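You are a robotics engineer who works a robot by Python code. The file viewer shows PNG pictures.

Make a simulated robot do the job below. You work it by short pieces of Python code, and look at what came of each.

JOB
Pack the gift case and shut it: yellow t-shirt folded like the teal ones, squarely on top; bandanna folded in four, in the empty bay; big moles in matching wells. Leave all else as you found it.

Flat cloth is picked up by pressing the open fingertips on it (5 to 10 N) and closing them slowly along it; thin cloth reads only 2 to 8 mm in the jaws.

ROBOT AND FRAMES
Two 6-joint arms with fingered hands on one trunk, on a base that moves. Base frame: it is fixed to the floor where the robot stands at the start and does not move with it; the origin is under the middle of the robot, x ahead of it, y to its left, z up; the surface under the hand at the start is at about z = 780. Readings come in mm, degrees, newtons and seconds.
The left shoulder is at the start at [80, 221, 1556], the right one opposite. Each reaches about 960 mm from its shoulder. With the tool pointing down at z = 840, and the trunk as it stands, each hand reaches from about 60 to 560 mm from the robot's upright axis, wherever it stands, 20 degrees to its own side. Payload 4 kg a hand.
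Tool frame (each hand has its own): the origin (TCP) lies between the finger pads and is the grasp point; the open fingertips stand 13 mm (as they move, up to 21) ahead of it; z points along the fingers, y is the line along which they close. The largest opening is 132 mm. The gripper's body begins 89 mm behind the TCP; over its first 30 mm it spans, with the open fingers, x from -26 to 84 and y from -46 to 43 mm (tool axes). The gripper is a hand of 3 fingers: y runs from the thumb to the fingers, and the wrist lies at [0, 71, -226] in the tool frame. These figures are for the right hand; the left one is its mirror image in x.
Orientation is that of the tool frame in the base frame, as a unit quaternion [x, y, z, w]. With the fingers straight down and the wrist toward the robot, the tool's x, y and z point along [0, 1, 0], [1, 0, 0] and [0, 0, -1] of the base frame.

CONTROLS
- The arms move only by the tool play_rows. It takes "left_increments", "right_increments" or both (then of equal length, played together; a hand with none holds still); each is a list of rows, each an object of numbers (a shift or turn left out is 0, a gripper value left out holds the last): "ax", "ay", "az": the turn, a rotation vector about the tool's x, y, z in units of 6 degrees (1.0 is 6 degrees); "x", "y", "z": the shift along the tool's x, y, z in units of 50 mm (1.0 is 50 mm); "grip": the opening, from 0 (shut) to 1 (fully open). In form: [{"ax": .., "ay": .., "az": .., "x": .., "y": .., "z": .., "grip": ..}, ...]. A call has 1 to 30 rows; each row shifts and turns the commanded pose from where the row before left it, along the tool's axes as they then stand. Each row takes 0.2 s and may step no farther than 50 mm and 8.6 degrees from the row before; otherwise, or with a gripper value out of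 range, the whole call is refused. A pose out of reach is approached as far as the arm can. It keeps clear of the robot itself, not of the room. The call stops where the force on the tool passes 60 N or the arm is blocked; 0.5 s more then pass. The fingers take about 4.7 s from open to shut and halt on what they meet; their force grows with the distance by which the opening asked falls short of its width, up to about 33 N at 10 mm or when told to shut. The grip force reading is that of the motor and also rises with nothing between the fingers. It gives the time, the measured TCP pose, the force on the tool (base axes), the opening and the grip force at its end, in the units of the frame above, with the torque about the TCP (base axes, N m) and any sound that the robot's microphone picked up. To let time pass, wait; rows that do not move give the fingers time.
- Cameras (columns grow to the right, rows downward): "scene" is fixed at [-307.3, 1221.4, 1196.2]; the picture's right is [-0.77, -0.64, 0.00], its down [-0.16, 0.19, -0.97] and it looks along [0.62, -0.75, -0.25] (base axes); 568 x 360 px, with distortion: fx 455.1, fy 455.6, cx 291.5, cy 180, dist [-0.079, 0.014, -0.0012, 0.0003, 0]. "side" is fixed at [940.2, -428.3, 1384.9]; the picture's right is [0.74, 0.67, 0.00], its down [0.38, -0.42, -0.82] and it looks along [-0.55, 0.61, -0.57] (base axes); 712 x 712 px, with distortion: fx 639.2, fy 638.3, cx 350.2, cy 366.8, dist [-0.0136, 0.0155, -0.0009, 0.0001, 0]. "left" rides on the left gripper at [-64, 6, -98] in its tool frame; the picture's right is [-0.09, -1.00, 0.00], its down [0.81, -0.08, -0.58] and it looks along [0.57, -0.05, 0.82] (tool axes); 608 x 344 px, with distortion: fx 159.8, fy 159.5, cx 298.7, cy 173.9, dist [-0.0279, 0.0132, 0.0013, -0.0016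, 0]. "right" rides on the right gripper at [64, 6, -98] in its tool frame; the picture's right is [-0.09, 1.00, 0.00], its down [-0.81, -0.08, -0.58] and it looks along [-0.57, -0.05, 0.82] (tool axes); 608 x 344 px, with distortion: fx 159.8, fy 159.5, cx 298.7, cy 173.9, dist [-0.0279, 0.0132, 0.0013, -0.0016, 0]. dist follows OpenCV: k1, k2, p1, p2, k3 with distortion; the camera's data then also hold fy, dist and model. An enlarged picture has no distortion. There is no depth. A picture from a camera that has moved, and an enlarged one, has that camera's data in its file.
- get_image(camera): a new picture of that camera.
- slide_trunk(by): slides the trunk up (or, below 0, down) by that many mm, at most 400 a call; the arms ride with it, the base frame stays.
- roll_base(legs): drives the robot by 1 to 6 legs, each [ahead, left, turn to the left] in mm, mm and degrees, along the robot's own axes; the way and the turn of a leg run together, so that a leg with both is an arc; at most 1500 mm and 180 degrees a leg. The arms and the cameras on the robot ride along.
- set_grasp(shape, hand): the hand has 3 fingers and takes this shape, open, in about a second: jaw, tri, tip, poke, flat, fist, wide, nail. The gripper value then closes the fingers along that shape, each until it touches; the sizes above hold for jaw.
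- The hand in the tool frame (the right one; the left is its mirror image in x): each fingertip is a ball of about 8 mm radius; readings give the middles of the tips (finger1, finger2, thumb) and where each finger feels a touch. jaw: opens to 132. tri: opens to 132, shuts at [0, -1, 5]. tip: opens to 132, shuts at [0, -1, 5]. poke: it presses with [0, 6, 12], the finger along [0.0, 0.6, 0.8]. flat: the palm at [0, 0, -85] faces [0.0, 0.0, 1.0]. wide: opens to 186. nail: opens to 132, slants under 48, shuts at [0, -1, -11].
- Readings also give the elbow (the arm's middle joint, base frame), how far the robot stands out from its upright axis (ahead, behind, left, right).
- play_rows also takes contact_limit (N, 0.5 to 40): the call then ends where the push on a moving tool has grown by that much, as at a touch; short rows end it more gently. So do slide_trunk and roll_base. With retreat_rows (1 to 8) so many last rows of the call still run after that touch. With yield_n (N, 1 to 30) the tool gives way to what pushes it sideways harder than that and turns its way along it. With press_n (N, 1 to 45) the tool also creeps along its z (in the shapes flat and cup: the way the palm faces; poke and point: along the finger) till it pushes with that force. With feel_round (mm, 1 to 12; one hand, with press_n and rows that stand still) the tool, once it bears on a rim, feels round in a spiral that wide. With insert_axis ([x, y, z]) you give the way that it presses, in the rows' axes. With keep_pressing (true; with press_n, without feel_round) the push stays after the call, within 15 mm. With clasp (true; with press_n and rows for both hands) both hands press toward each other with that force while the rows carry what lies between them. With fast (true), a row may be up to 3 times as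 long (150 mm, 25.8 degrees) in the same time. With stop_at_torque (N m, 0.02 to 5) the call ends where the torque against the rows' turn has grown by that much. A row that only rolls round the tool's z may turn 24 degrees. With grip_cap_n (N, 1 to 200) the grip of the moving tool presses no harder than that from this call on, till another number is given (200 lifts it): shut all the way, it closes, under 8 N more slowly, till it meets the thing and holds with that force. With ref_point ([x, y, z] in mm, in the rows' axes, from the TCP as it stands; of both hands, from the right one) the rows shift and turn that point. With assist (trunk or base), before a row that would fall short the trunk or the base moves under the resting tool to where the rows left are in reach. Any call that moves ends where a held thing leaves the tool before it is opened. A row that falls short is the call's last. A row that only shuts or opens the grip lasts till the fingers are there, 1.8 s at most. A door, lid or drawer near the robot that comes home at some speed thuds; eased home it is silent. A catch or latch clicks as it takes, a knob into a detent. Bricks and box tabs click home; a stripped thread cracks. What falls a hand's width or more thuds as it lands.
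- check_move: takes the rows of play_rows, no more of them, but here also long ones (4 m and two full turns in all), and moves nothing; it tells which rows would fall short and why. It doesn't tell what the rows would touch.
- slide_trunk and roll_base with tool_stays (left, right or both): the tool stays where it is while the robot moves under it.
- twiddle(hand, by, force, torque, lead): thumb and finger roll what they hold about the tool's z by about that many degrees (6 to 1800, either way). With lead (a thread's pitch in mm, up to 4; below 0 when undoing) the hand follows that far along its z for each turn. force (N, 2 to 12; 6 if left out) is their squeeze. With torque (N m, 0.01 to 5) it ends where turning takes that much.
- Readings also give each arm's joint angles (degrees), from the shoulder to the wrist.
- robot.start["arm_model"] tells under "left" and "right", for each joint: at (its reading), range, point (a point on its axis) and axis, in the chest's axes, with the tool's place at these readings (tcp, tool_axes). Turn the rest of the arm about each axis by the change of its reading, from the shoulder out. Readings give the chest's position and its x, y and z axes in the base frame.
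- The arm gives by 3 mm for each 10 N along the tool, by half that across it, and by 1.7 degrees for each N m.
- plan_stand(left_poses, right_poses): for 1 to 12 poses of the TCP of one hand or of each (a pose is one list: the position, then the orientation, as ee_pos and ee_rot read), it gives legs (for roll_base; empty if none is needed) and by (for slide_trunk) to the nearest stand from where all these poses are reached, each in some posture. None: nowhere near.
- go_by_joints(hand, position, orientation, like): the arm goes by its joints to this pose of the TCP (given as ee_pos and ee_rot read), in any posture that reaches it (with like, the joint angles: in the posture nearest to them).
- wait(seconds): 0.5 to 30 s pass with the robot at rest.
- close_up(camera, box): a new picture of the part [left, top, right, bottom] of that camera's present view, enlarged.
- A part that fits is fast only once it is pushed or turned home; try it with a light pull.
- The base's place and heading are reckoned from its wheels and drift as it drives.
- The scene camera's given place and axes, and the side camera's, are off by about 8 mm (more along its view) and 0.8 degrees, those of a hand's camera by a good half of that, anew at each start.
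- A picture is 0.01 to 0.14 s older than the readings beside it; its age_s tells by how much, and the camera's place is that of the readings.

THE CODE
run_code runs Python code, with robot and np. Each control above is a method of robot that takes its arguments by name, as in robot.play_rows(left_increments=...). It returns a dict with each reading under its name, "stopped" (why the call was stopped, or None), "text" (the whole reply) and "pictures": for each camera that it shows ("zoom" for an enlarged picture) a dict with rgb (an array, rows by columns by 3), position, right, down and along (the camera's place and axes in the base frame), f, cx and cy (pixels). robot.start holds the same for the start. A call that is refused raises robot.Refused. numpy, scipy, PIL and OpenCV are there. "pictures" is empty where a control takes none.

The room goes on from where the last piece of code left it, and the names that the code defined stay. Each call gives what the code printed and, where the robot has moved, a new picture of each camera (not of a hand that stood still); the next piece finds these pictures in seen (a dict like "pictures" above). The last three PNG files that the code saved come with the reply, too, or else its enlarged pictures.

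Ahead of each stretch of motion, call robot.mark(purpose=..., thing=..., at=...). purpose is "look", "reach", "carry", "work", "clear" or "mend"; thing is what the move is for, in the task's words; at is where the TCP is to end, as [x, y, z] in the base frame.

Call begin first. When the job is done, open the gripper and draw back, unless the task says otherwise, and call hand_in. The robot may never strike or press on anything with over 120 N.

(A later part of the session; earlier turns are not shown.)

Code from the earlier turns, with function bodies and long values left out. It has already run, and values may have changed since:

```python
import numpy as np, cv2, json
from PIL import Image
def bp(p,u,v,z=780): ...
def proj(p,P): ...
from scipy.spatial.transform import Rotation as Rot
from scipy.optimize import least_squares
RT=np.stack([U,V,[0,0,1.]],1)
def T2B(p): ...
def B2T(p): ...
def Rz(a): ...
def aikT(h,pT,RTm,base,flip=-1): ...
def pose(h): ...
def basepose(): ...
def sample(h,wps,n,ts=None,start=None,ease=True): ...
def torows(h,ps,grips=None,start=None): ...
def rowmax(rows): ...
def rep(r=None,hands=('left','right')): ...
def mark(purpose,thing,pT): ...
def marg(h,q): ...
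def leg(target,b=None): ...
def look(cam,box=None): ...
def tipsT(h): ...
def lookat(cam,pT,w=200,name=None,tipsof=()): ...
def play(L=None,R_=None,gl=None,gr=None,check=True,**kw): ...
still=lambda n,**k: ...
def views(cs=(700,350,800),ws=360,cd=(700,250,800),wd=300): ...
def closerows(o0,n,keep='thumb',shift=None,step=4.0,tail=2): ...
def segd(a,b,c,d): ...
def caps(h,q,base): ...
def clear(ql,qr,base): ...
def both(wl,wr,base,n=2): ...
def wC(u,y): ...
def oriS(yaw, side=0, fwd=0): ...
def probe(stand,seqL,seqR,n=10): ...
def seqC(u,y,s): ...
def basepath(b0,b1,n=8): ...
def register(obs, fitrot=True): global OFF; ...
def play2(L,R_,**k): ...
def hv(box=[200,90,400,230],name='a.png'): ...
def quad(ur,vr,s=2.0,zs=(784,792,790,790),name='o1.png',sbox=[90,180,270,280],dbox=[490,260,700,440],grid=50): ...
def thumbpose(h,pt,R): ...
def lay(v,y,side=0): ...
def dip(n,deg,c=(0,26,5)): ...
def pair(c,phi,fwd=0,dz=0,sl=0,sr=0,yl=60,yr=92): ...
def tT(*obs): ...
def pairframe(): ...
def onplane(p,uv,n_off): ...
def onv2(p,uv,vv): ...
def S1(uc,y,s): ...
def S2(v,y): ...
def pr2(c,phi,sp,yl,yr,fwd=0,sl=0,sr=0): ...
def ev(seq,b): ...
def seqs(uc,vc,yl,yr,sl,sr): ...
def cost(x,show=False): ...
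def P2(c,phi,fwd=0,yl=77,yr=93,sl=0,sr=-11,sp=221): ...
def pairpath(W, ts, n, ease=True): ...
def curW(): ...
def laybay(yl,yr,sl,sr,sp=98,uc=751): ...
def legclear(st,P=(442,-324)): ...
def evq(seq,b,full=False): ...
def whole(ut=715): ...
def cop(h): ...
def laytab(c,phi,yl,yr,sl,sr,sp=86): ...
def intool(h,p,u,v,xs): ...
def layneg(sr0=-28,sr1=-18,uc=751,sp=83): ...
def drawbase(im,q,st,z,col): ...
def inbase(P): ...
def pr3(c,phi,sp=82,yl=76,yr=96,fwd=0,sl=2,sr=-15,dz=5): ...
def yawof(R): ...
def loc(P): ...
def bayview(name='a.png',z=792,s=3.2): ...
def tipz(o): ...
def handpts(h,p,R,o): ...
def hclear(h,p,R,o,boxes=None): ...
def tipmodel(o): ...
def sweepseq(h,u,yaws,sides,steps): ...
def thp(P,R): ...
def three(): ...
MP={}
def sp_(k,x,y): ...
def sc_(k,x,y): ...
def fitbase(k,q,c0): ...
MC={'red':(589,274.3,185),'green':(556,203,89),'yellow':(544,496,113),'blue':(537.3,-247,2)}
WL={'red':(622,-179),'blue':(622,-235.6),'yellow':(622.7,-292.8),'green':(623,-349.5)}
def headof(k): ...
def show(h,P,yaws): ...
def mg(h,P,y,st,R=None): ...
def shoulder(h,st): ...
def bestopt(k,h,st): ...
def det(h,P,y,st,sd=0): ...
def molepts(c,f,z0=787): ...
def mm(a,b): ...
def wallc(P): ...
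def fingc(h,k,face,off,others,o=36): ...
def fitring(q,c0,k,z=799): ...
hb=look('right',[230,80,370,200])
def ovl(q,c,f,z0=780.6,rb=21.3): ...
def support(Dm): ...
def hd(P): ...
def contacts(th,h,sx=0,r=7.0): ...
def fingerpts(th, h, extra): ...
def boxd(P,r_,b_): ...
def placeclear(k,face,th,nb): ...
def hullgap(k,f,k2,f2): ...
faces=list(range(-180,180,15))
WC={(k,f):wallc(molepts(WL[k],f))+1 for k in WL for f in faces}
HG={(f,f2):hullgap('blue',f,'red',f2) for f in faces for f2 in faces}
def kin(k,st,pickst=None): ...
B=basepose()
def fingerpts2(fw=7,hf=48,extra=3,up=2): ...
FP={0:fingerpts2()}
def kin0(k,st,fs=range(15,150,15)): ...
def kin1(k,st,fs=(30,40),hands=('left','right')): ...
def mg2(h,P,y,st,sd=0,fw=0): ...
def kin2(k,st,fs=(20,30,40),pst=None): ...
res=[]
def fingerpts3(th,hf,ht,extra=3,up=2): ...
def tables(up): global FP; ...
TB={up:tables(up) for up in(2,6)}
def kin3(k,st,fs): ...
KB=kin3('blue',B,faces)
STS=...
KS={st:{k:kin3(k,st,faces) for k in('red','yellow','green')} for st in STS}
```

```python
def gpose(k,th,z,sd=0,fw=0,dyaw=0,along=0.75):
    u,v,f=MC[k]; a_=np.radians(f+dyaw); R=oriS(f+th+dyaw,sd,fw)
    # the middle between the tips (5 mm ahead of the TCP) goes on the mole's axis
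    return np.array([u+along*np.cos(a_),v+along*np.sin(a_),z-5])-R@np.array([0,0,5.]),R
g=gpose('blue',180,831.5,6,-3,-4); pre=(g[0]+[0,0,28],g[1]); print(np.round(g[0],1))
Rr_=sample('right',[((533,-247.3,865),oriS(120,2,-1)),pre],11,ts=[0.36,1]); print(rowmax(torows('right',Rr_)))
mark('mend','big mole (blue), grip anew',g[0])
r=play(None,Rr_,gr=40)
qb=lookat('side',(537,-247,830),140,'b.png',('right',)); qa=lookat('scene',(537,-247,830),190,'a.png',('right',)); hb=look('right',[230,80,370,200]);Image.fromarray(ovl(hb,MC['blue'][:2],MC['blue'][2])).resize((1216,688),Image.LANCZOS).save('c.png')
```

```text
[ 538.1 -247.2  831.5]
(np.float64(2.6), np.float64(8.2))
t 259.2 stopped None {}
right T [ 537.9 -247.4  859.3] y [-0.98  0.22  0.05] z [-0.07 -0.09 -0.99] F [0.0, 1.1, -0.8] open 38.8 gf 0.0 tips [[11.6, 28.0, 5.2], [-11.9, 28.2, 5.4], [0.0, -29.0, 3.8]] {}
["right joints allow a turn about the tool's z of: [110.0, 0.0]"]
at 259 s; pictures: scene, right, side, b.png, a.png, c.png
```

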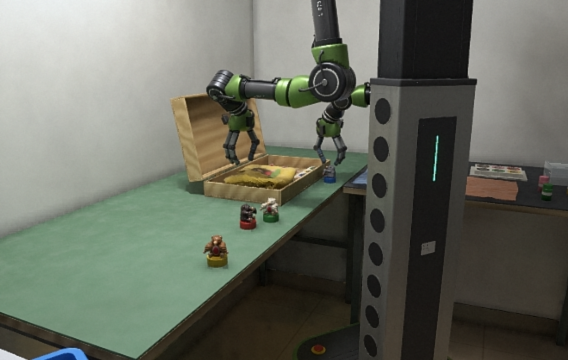

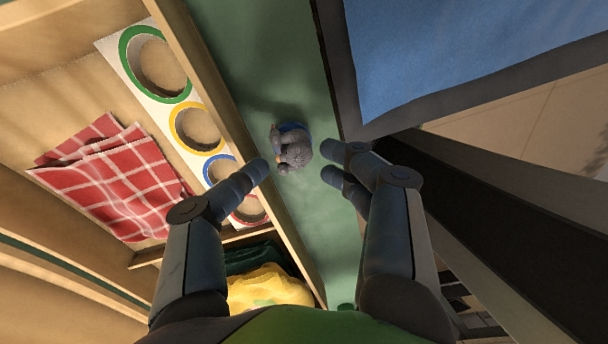

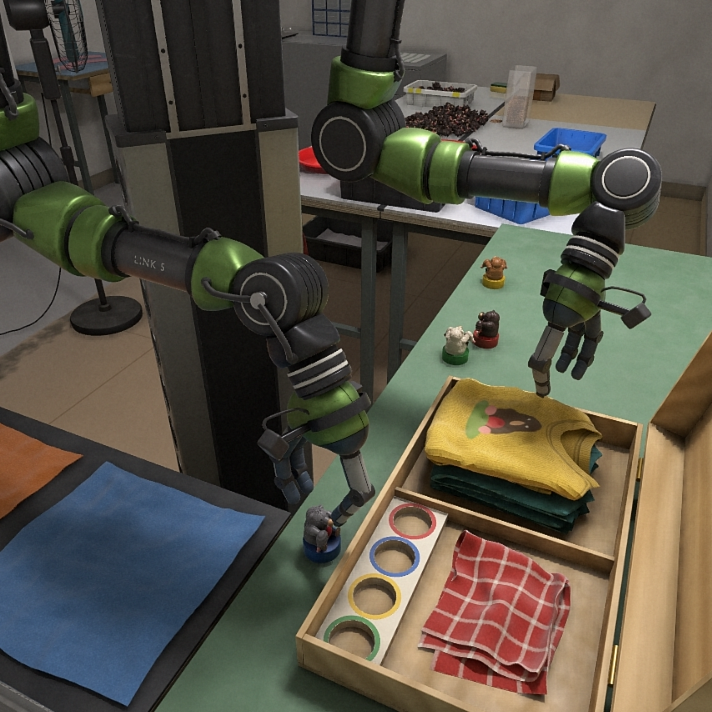

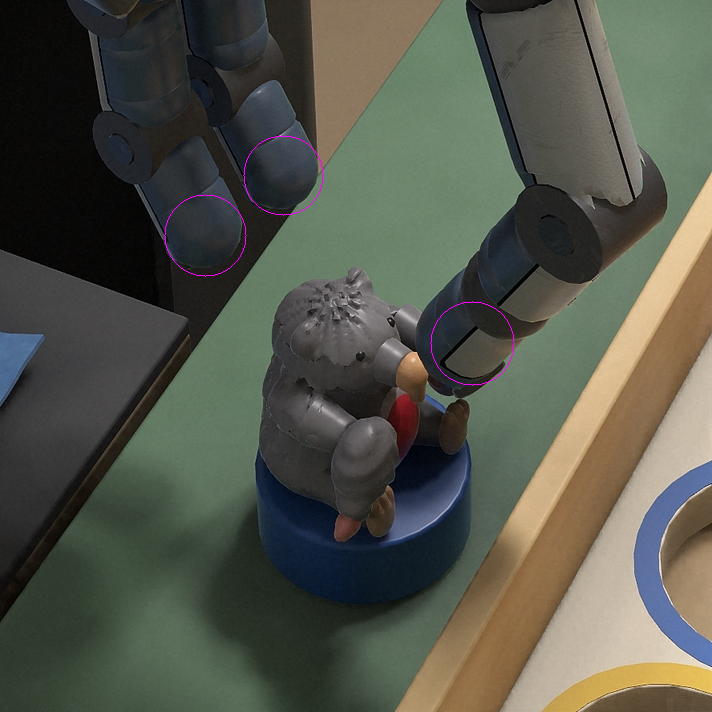

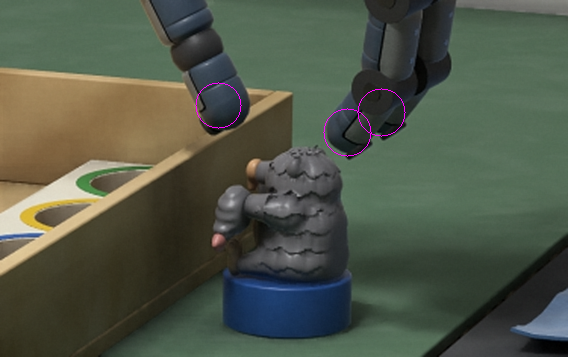

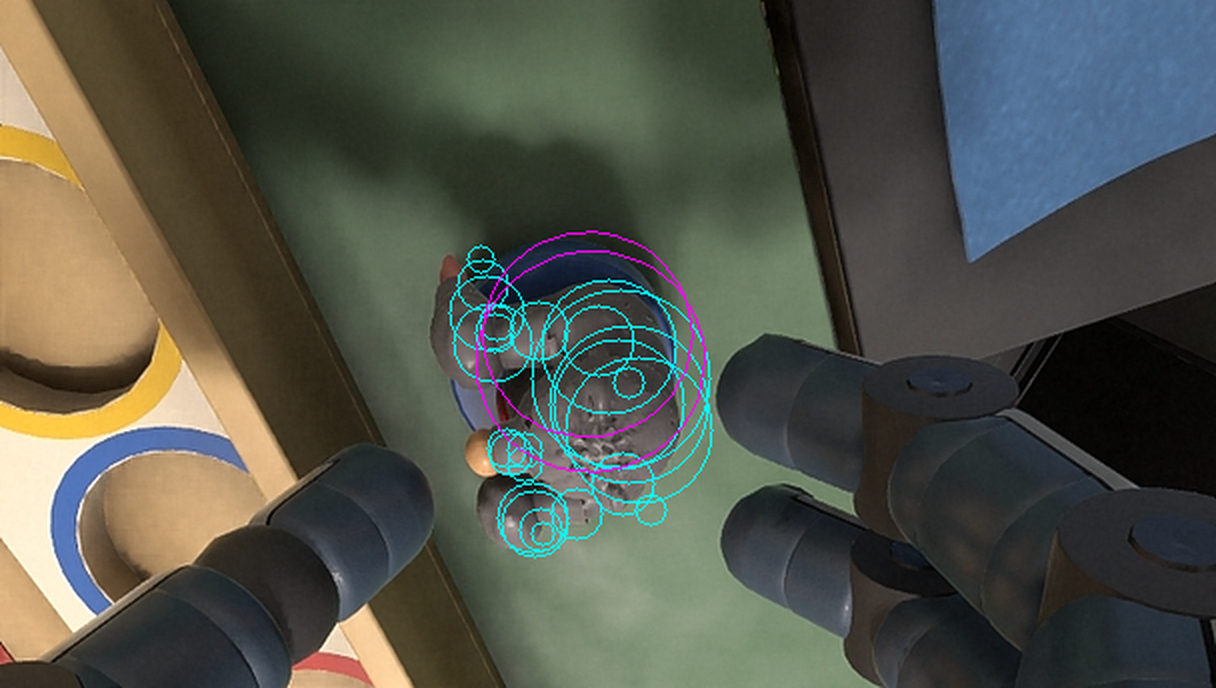

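```python
g=gpose('blue',180,831.5,6,-3,-4,along=2.5)
Rr_=sample('right',[(g[0]+[0,0,14],g[1]),g],6)
r=play(None,Rr_,contact_limit=4)
if r['stopped'] is None:
    rows=[dict(y=0.004,grip=o/132) for o in (35,31,27,22,15,0)]+still(2)
    r=robot.play_rows(right_increments=rows,grip_cap_n=14); rep(r,['right']); print(np.round(tipsT('right'),1))
qb=lookat('side',(537,-247,820),130,'b.png',('right',)); qa=lookat('scene',(537,-247,820),180,'a.png',('right',)); hb=look('right',[230,80,370,200]);Image.fromarray(hb['rgb']).resize((1216,688),Image.LANCZOS).save('c.png')
```

```text
t 261.1 stopped None {}
right T [ 540.2 -247.5  831.5] y [-0.98  0.22  0.05] z [-0.07 -0.09 -0.99] F [0.8, 0.8, 0.1] open 38.8 gf 0.2 tips [[11.6, 28.0, 5.2], [-11.9, 28.2, 5.4], [0.0, -29.0, 3.8]] {}
["right joints allow a turn about the tool's z of: [120.0, 0.0]"]
t 263.0 stopped None {}
right T [ 539.2 -247.   831.6] y [-0.98  0.22  0.05] z [-0.07 -0.09 -0.99] F [1.1, 0.2, 0.5] open 29.7 gf 13.9 tips [[12.2, 20.9, 4.5], [-11.8, 22.6, 5.0], [-0.7, -21.4, 2.9]] {'right_touch': [[6.6, 17.7, 5.0], [-8.8, 17.9, 6.4], [-0.1, -15.8, 5.0]]}
[[ 515.9 -254.8  829.5]
 [ 519.3 -231.1  826.6]
 [ 560.  -251.2  827.5]]
at 263 s; pictures: scene, right, side, b.png, a.png, c.png
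```

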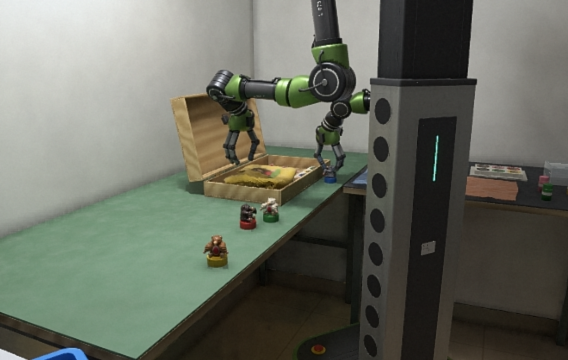

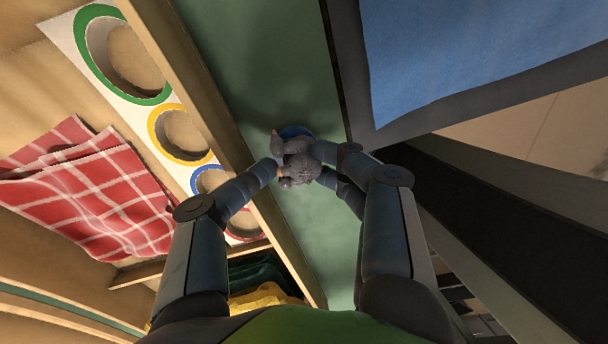

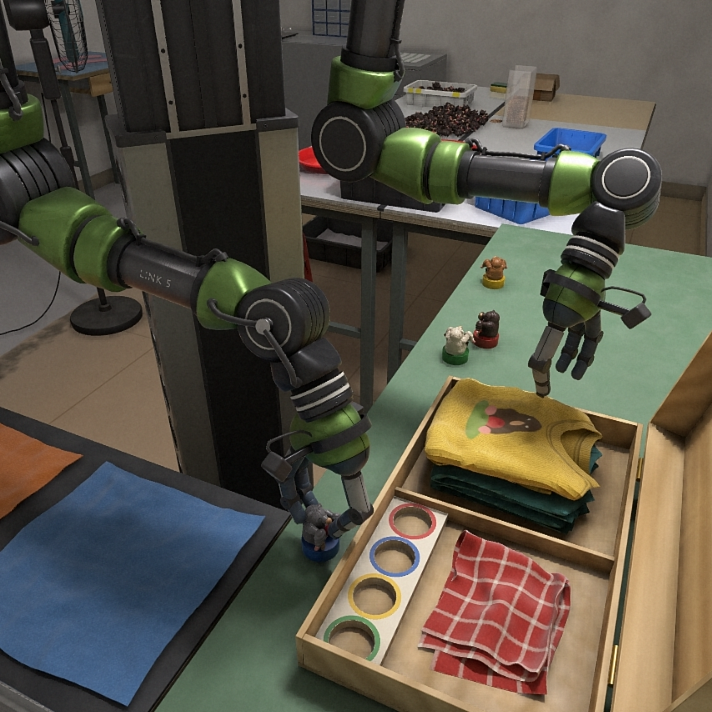

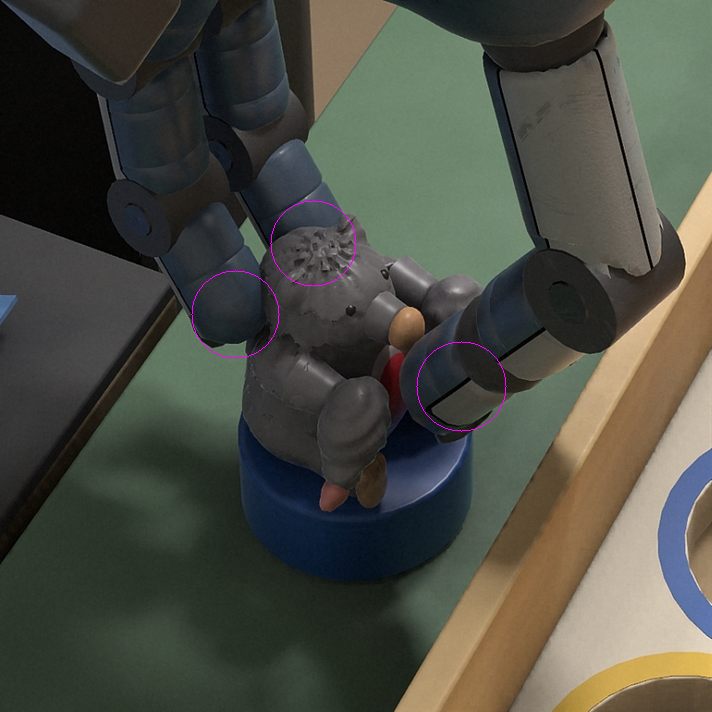

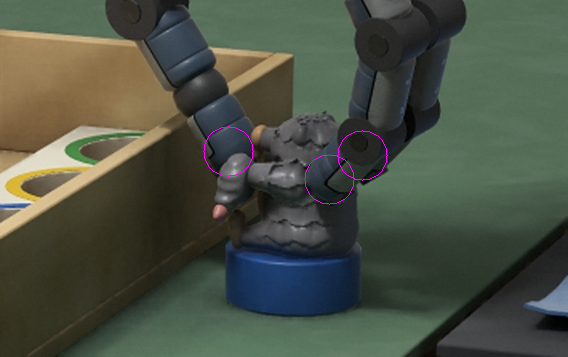

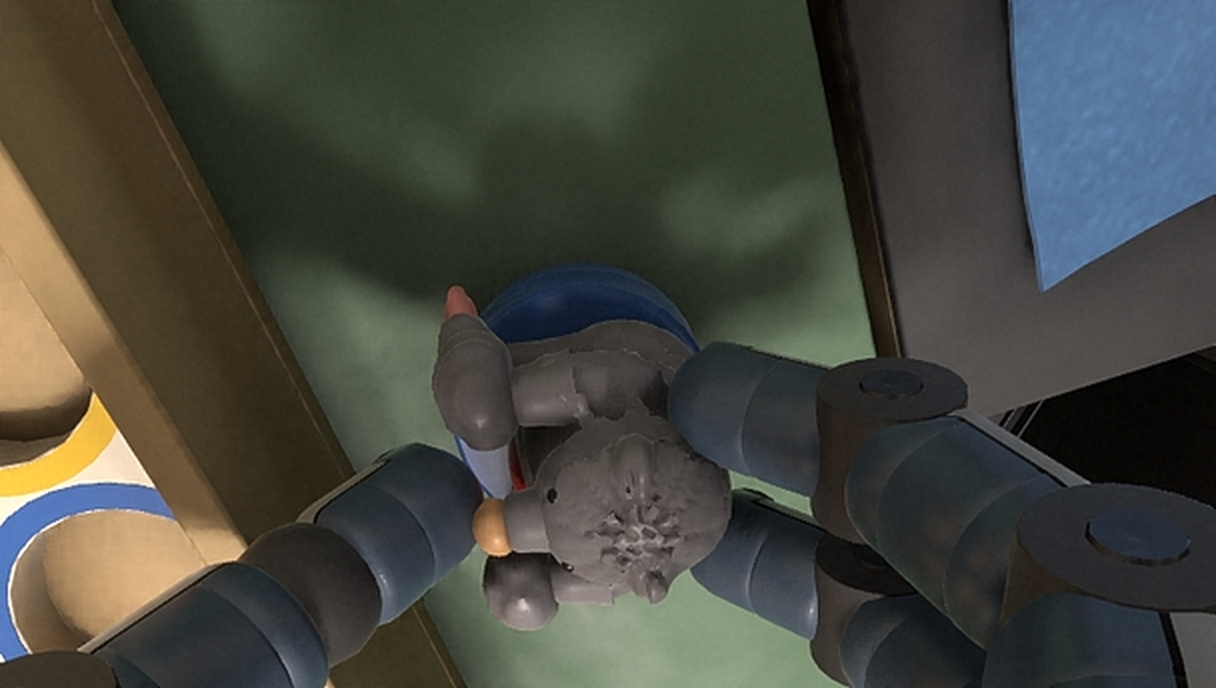

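```python
from scipy.ndimage import map_coordinates, gaussian_filter
def basesil(q,c,rb=21.7,hb=18,tilt=(0,0)):
    o=B2T(q['position']); az=np.arctan2(o[1]-c[1],o[0]-c[0]); Q=Rot.from_rotvec([tilt[0],tilt[1],0]).as_matrix()
    pts=[(rb*np.cos(az+a),rb*np.sin(az+a),0.5) for a in np.radians(np.linspace(-80,80,17))]; nr=[(np.cos(az+a),np.sin(az+a),-0.3*np.cos(a)) for a in np.radians(np.linspace(-80,80,17))]
    for sg in(1,-1):
        for z in (3,7,11,15): pts.append((rb*np.cos(az+sg*np.pi/2),rb*np.sin(az+sg*np.pi/2),z)); nr.append((np.cos(az+sg*np.pi/2),np.sin(az+sg*np.pi/2),0))
    P=(np.array(pts)@Q.T+c); uv=proj(q,P@RT.T); n_=proj(q,(P+np.array(nr))@RT.T)-uv
    t_=np.gradient(uv[:17],axis=0); nn=np.c_[t_[:,1],-t_[:,0]]; nn*=np.sign((nn*n_[:17]).sum(1))[:,None]; n_[:17]=nn
    return uv,n_/np.linalg.norm(n_,axis=1)[:,None]
def colness(k,rgb):
    f=gaussian_filter(rgb.astype(float),(0.8,0.8,0))+4; R_,G_,B_=[f[...,i]/f.sum(2) for i in range(3)]
    return {'blue':B_-R_*0.5-G_*0.5,'red':R_-G_,'yellow':R_*0.6+G_*0.4-B_+(R_-G_)*0.5,'green':G_-R_}[k]
def fitmole(k,c0,qs,fitz=False,rng=(4,2,1.2),tilt=False):
    x=np.r_[c0,0,0].astype(float)
    for rg in rng:
        obs=[]
        for q in qs:
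            uv,n_=basesil(q,x[:3],tilt=x[3:]); sc=q['f']/np.linalg.norm(T2B(x[:3])-q['position']); ts=np.linspace(-rg,rg,41)*sc; I=colness(k,q['rgb'])
            Pp=uv[:,None]+n_[:,None]*ts[None,:,None]; val=map_coordinates(I,[Pp[...,1],Pp[...,0]],order=1,mode='nearest'); g_=-np.gradient(val,axis=1); i=g_.argmax(1)
            obs.append((q,Pp[np.arange(len(uv)),i],n_,sc))
        def f(y):
            r_=np.concatenate([((basesil(q,y[:3],tilt=y[3:])[0]-E)*n_).sum(1)/sc for q,E,n_,sc in obs])
            return np.r_[r_,(y[2]-c0[2])*(0.01 if fitz else 30),y[3:]*(3 if tilt else 3000)]
        s_=least_squares(f,x,loss='soft_l1',f_scale=0.3); x=s_.x
    return np.round(x[:3],1),np.round(np.degrees(x[3:]),1),round(float(np.median(np.abs(s_.fun))),2)
def showfit(qs,c,name='a.png'):
    ims=[]
    for q in qs:
        im=q['rgb'].copy()
        for p_ in basesil(q,np.array(c,float))[0]: cv2.circle(im,(int(round(p_[0])),int(round(p_[1]))),1,(255,0,255),-1)
        ims.append(cv2.resize(im,(int(im.shape[1]*600/im.shape[0]),600),interpolation=cv2.INTER_CUBIC))
    Image.fromarray(np.hstack(ims)).save(name)
for k in ('red','green','yellow'): print(k,fitmole(k,(*MC[k][:2],780.6),[MP['side',k],MP['scene',k]]),fitmole(k,(*MC[k][:2],780.6),[MP['side',k]]))
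print('blue before',fitmole('blue',(537,-247.5,780.6),[MP['side','blue'],MP['scene','blue']]),fitmole('blue',(537,-247.5,780.6),[MP['side','blue']]))
fb=fitmole('blue',(536,-247.5,780.6),[qb,qa]); print('now',fb,fitmole('blue',(536,-247.5,780.6),[qb]),fitmole('blue',(536,-247.5,780.6),[qb,qa],fitz=True,tilt=True)); showfit([qb,qa],fb[0])
```

```text
red (array([588.4, 274.1, 780.6]), array([0., 0.]), 0.21) (array([588.2, 274.4, 780.6]), array([-0.,  0.]), 0.07)
green (array([555.8, 203.2, 780.6]), array([0., 0.]), 0.23) (array([555.7, 203.6, 780.6]), array([-0.,  0.]), 0.07)
yellow (array([544. , 495.8, 780.6]), array([-0.,  0.]), 0.12) (array([543.9, 496.1, 780.6]), array([-0.,  0.]), 0.07)
blue before (array([ 536.9, -246.4,  780.6]), array([0., 0.]), 0.33) (array([ 536.7, -246.3,  780.6]), array([-0.,  0.]), 0.1)
now (array([ 534.6, -245.6,  780.6]), array([0., 0.]), 0.48) (array([ 534.3, -245.4,  780.6]), array([-0.,  0.]), 0.09) (array([ 535.4, -247.4,  782.5]), array([-2.8, -0.3]), 0.07)
at 263 s; pictures: a.png
```

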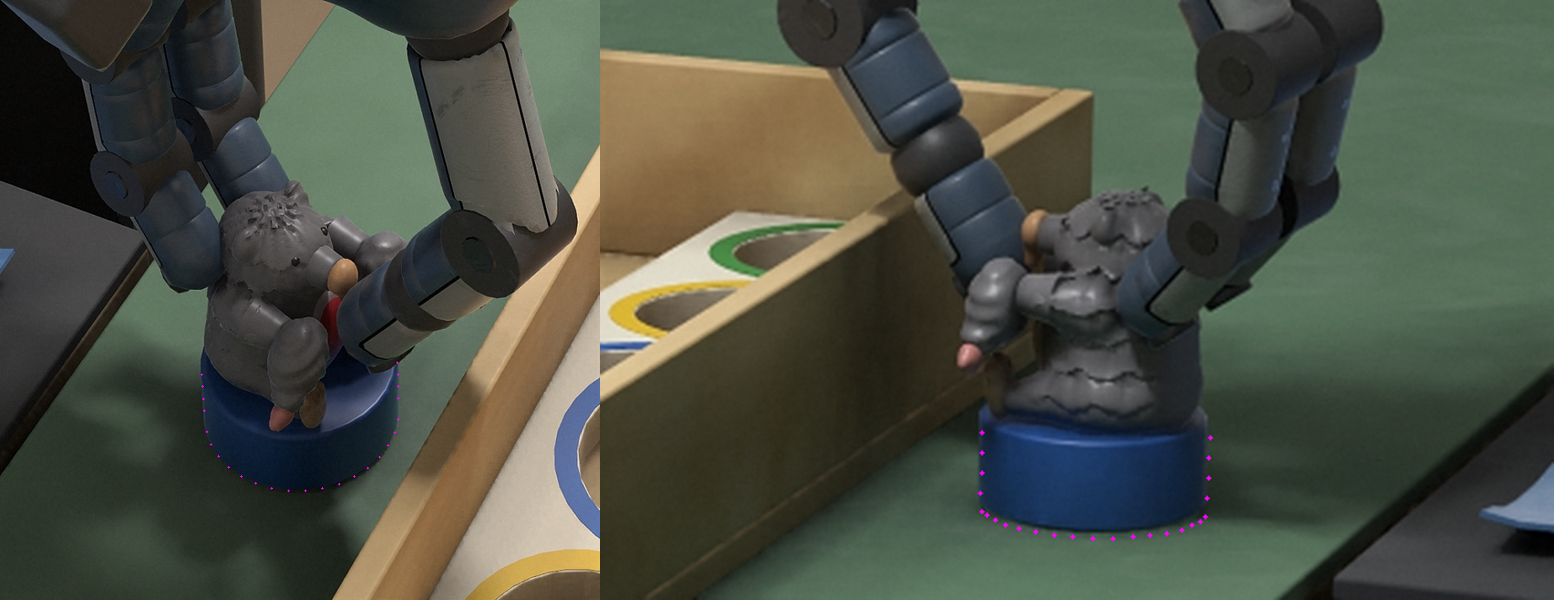

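```python
def held(h,c): p_,R_=pose(h); return R_.T@(np.array(c,float)-p_),R_,yawof(R_)
def holdpose(H,c,yaw): R_=Rz(yaw-H[2])@H[1]; return np.array(c,float)-R_@H[0],R_
HB=held('right',(535,-246.5,781.5)); print(np.round(HB[0],1),HB[2])
w=WL['blue']
wps=[holdpose(HB,(535,-246.5,800),166),holdpose(HB,(538,-246,838),152),holdpose(HB,(575,-241,850),124),holdpose(HB,(618,-236,840),98),holdpose(HB,(*w,822),89),holdpose(HB,(*w,804),88)]
Rr_=sample('right',wps,24,ts=[0.15,0.33,0.53,0.74,0.87,1])
print(rowmax(torows('right',Rr_)),evq([(pose('left'),x) for x in Rr_],basepose()))
cs=np.array([p+R@HB[0] for p,R in Rr_]); print(np.round(cs[4:20]).tolist()); print([hclear('right',*x,30)[0] for x in Rr_])
assert all(c[2]>836 for c in cs if 556<c[0]<613)
mark('carry','big mole (blue)',holdpose(HB,(*w,787),88)[0])
r=play(None,Rr_)
qb=lookat('side',(*w,815),120,'b.png',('right',)); qa=lookat('scene',(*w,825),180,'c.png',('right',))
p_,R_=pose('right'); ce=p_+R_@HB[0]; print('expected',np.round(ce,1)); fb=fitmole('blue',ce,[qb],rng=(3,1.5,1)); print(fb); showfit([qb],fb[0])
```

```text
[-4.8  1.6 50. ] 167.50902956769178
(np.float64(12.1), np.float64(7.0)) (7, 11, 144)
[[535.0, -246.0, 804.0], [535.0, -246.0, 814.0], [536.0, -246.0, 825.0], [537.0, -246.0, 835.0], [539.0, -246.0, 840.0], [546.0, -245.0, 844.0], [557.0, -243.0, 848.0], [569.0, -242.0, 850.0], [579.0, -240.0, 850.0], [591.0, -239.0, 849.0], [603.0, -238.0, 846.0], [613.0, -237.0, 843.0], [618.0, -236.0, 840.0], [620.0, -236.0, 835.0], [621.0, -236.0, 828.0], [622.0, -236.0, 822.0]]
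[2.6, 5.2, 8.9, 11.9, 15.8, 23.1, 32.7, 41.4, 46.2, 48.9, 51.0, 52.9, 53.3, 53.3, 53.2, 50.7, 48.8, 44.8, 39.6, 34.9, 30.6, 26.7, 23.4, 20.6]
t 268.2 stopped None {}
right T [ 622.2 -239.3  854.7] y [0.03 1.   0.05] z [-0.1   0.05 -0.99] F [-0.6, 0.1, -0.9] open 29.7 gf 14.2 tips [[12.2, 20.9, 4.5], [-11.8, 22.6, 5.0], [-0.7, -21.4, 2.9]] {'right_touch': [[7.0, 16.5, 5.6], [-8.0, 18.2, 5.6], [0.2, -16.0, 5.1]]}
["right joints allow a turn about the tool's z of: [50.0, -80.0]"]
expected [ 622.  -235.1  804.6]
(array([ 619.8, -238.2,  804.6]), array([ 0., -0.]), 0.39)
at 268 s; pictures: scene, right, side, b.png, c.png, a.png
```

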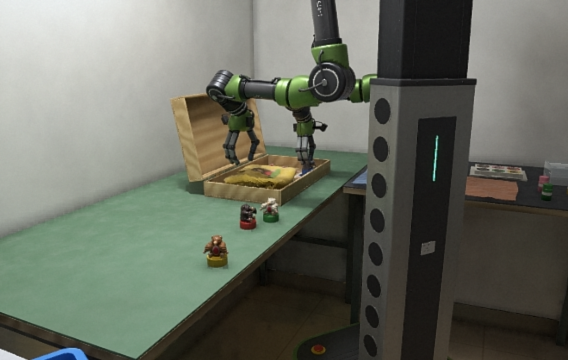

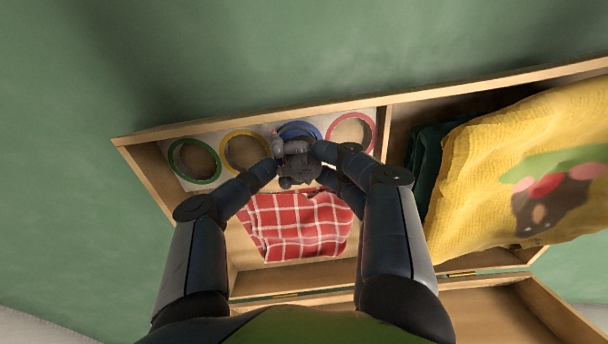

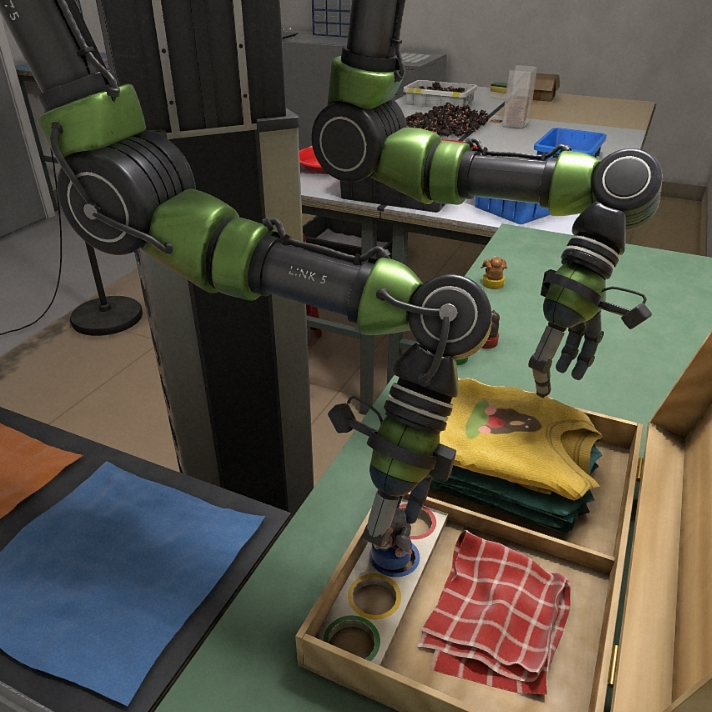

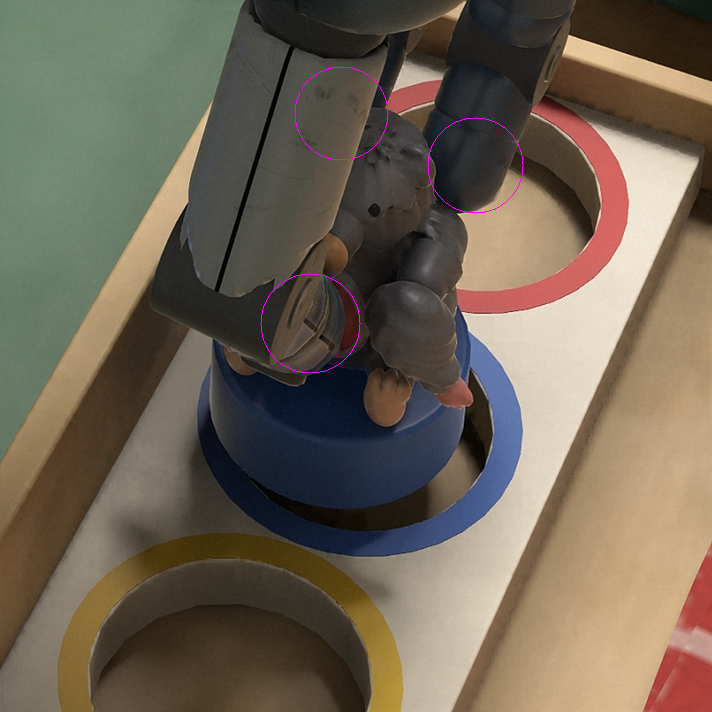

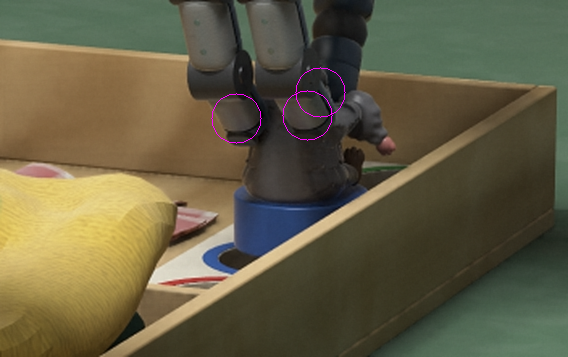

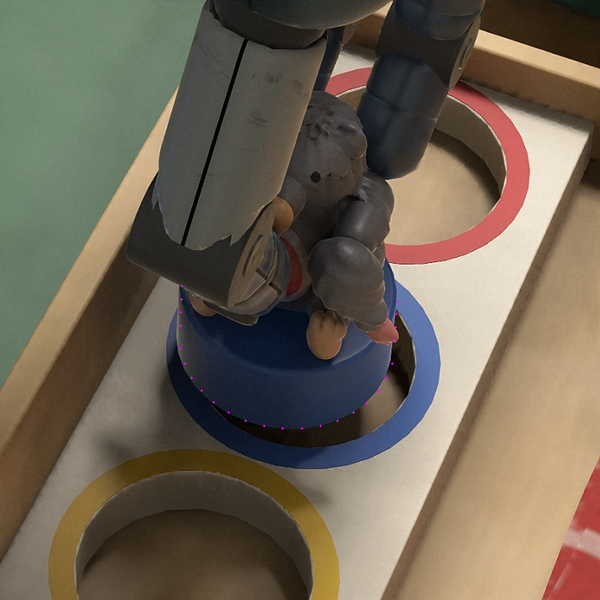

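```python
def ringcheck(h,k,ce,name='a.png'):
    q=lookat(h,(*WL[k],800),150); im=q['rgb'].copy()
    for c_,r_,col in (((*WL[k],799),28,(0,255,255)),(ce,21.7,(255,0,255)),(np.array(ce)+[0,0,18],21.7,(255,0,255))):
        for a in np.linspace(0,2*np.pi,48):
            p_=proj(q,T2B(np.array(c_)+[r_*np.cos(a),r_*np.sin(a),0]))[0]; im[min(max(int(round(p_[1])),0),im.shape[0]-1),min(max(int(round(p_[0])),0),im.shape[1]-1)]=col
    Image.fromarray(im).resize((im.shape[1]*2,im.shape[0]*2),Image.BICUBIC).save(name); return q
hq=ringcheck('right','blue',fb[0]); print(hq['f']/np.linalg.norm(T2B((*w,800))-hq['position'])*2)
```

```text
7.857083036616274
at 268 s; pictures: a.png
```

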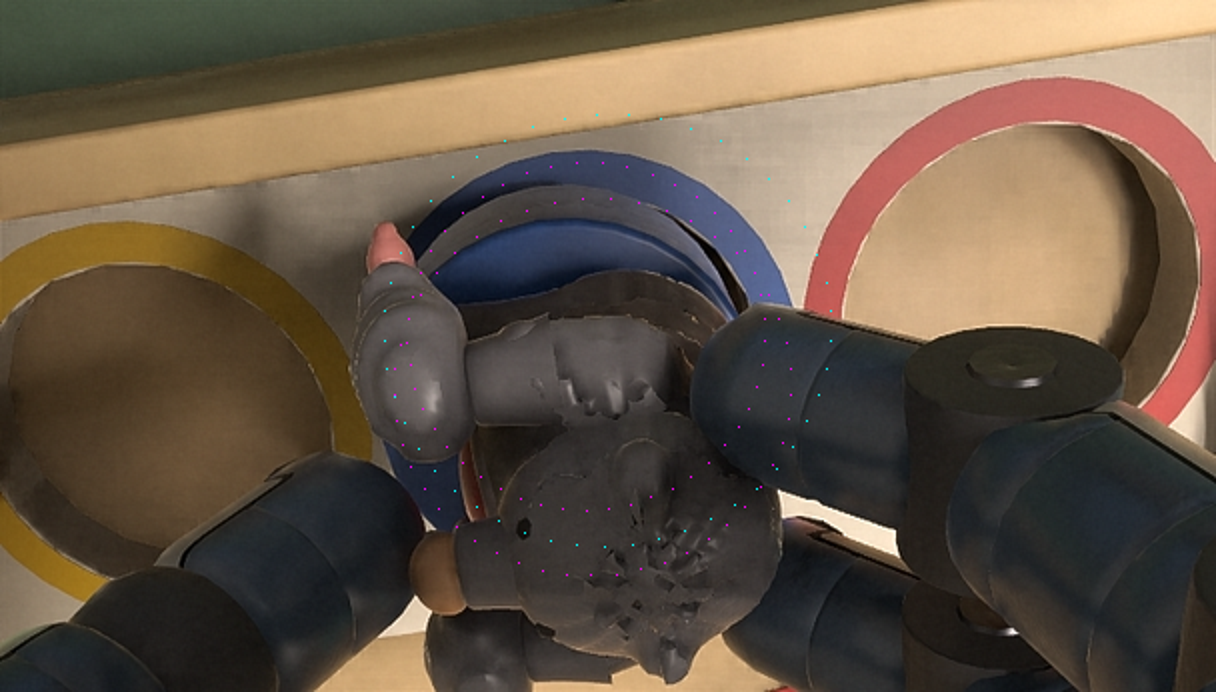

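```python
def rotcam(q,w_,t_=(0,0,0)):
    Q=Rot.from_rotvec(w_).as_matrix(); q2=dict(q)
    for k in('right','down','along'): q2[k]=Q@np.array(q[k])
    q2['position']=np.array(q['position'])+t_; return q2
def circres(q,pts,c,r_): return [np.linalg.norm(B2T(bp(q,u,v,c[2]))[:2]-c[:2])-r_ for u,v in pts]
RP={'blue':[(578,150),(470,178),(410,235),(690,178),(760,245),(792,305)],'red':[(1060,77),(900,135),(815,260),(1200,135)],'yellow':[(150,222),(20,248),(280,268),(345,345)]}
def f(x): q2=rotcam(hq,x[:3],x[3:]); return np.r_[np.concatenate([circres(q2,np.array(p)/2,np.array([*WL[k],799]),28) for k,p in RP.items()]),x[:3]*20,x[3:]*0.1]
s_=least_squares(f,np.zeros(6)); hq2=rotcam(hq,s_.x[:3],s_.x[3:]); print(np.round(np.degrees(s_.x[:3]),2),np.round(s_.x[3:],1),np.round(s_.fun[:14],1))
BPt=np.array([(560,185),(480,205),(430,252),(650,204),(700,244),(735,308)])/2
for z in (801,802,803,804,805,806):
    c_=fitmole('blue',(619.8,-238,z),[qb],rng=(2,1))[0]; print(z,c_,np.round(circres(hq2,BPt,c_,21.7),1))
```

```text
[-0.88  0.12 -0.68] [-4.9  5.   5.5] [-0.3  0.2 -0.  -0.5 -0.8 -0.1  0.2  0.1 -0.2  0.5 -0.1  0.   0.6  0.2]
801 [ 618.5 -235.9  801. ] [-1.   0.1  0.6 -1.5 -1.7 -1.3]
802 [ 618.8 -236.7  802. ] [-0.5  0.2  0.3 -0.7 -0.8 -0.5]
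803 [ 619.1 -237.4  803. ] [0.  0.4 0.1 0.1 0.1 0.2]
804 [ 619.3 -238.2  804. ] [ 0.5  0.5 -0.2  0.9  0.9  1. ]
805 [ 619.6 -238.8  805. ] [ 1.1  0.8 -0.2  1.7  1.7  1.6]
806 [ 619.9 -239.5  806. ] [ 1.7  1.1 -0.3  2.5  2.5  2.3]
at 268 s; pictures: none, as the robot has not moved
```

```python
p_,R_=pose('right'); dxy=np.array([2.9,1.7,0])
Rr_=[(p_+dxy*0.7+[0,0,-1],R_),(p_+dxy+[0,0,-2.5],R_)]+[(p_+dxy+[0,0,-z],R_) for z in (5,8,11,13.5,15.5,17,18)]
mark('carry','big mole (blue)',Rr_[-2][0])
r=play(None,Rr_,contact_limit=3); print('sunk',round(p_[2]-pose('right')[0][2],1))
qb=lookat('side',(*w,810),120,'b.png')
print(fitmole('blue',(*w,787),[qb],rng=(2,1)))
```

```text
t 270.8 stopped stopped in row 9 (right hand): the force on the tool changed by as much as was asked; the commanded pose now lies on the row's line, as far along as the tool got {}
right T [ 625.8 -238.1  838.5] y [0.03 1.   0.05] z [-0.1   0.05 -0.99] F [0.0, 0.8, 0.1] open 29.7 gf 13.8 tips [[12.1, 21.3, 4.4], [-11.8, 22.6, 5.0], [-0.7, -21.4, 2.9]] {'right_touch': [[7.2, 17.5, 5.3], [-9.1, 16.3, 6.6], [0.2, -16.3, 4.9]]}
["right joints allow a turn about the tool's z of: [80.0, -80.0]", "stopped in row 9 (right hand): the force on the tool changed by as much as was asked; the commanded pose now lies on the row's line, as far along as the tool got"]
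sunk 16.2
(array([ 622. , -234.1,  787. ]), array([-0.,  0.]), 0.46)
at 271 s; pictures: scene, right, side, b.png
```

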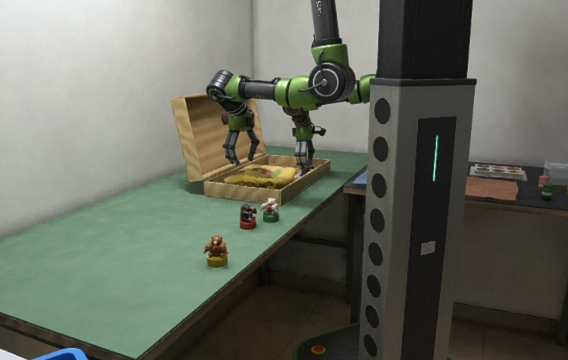

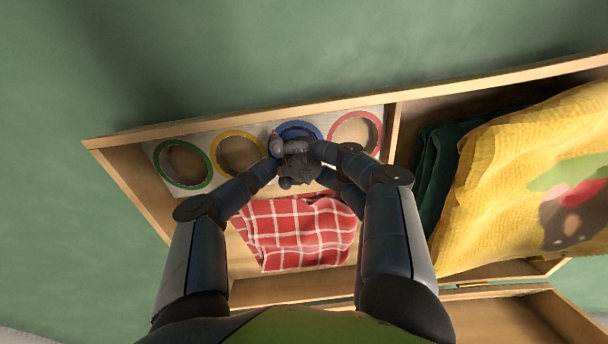

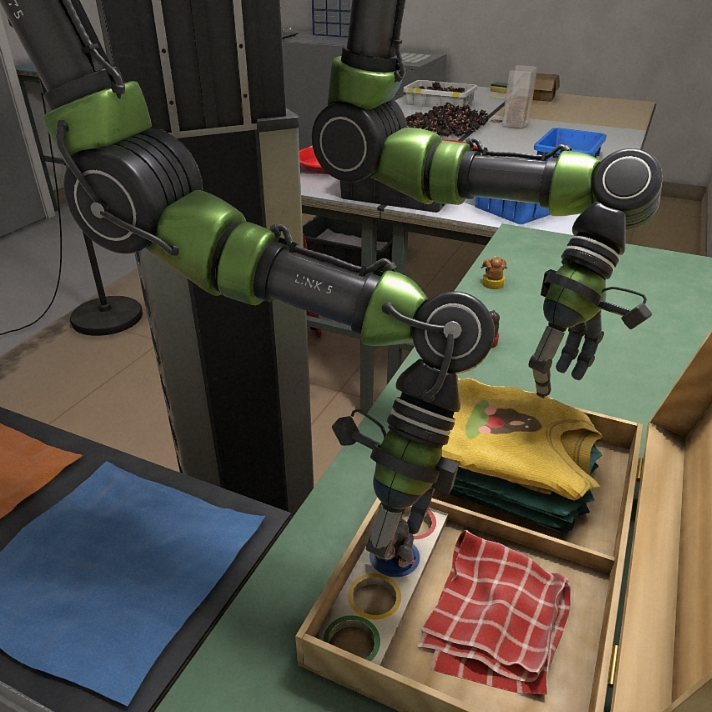

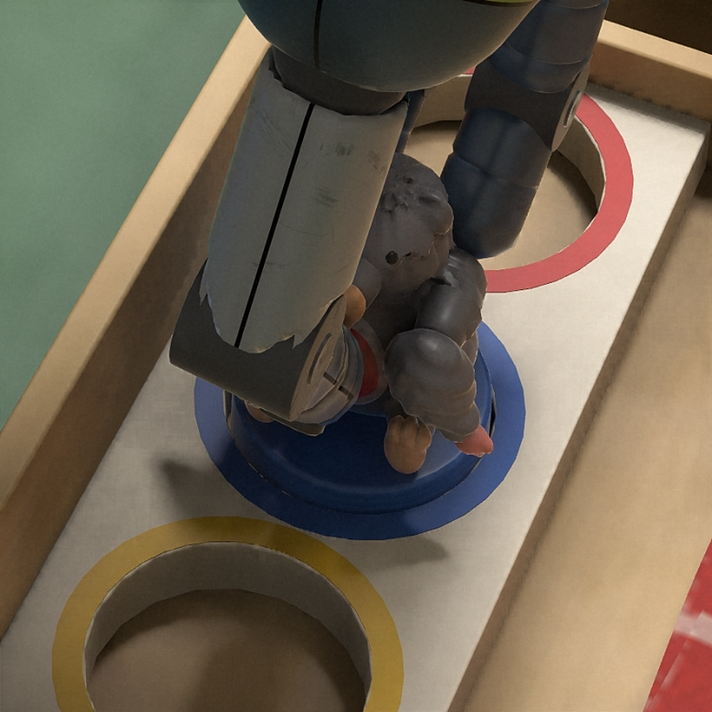

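```python
qa=lookat('scene',(925,-152,1095),160,'a.png'); 
ha=look('left'); hr=look('right')
Image.fromarray(np.vstack([ha['rgb'],hr['rgb']])).resize((1216,1376)).save('b.png')
q3=lookat('scene',(590,-150,815),300,'c.png')
```

```text
at 271 s; pictures: a.png, b.png, c.png
```

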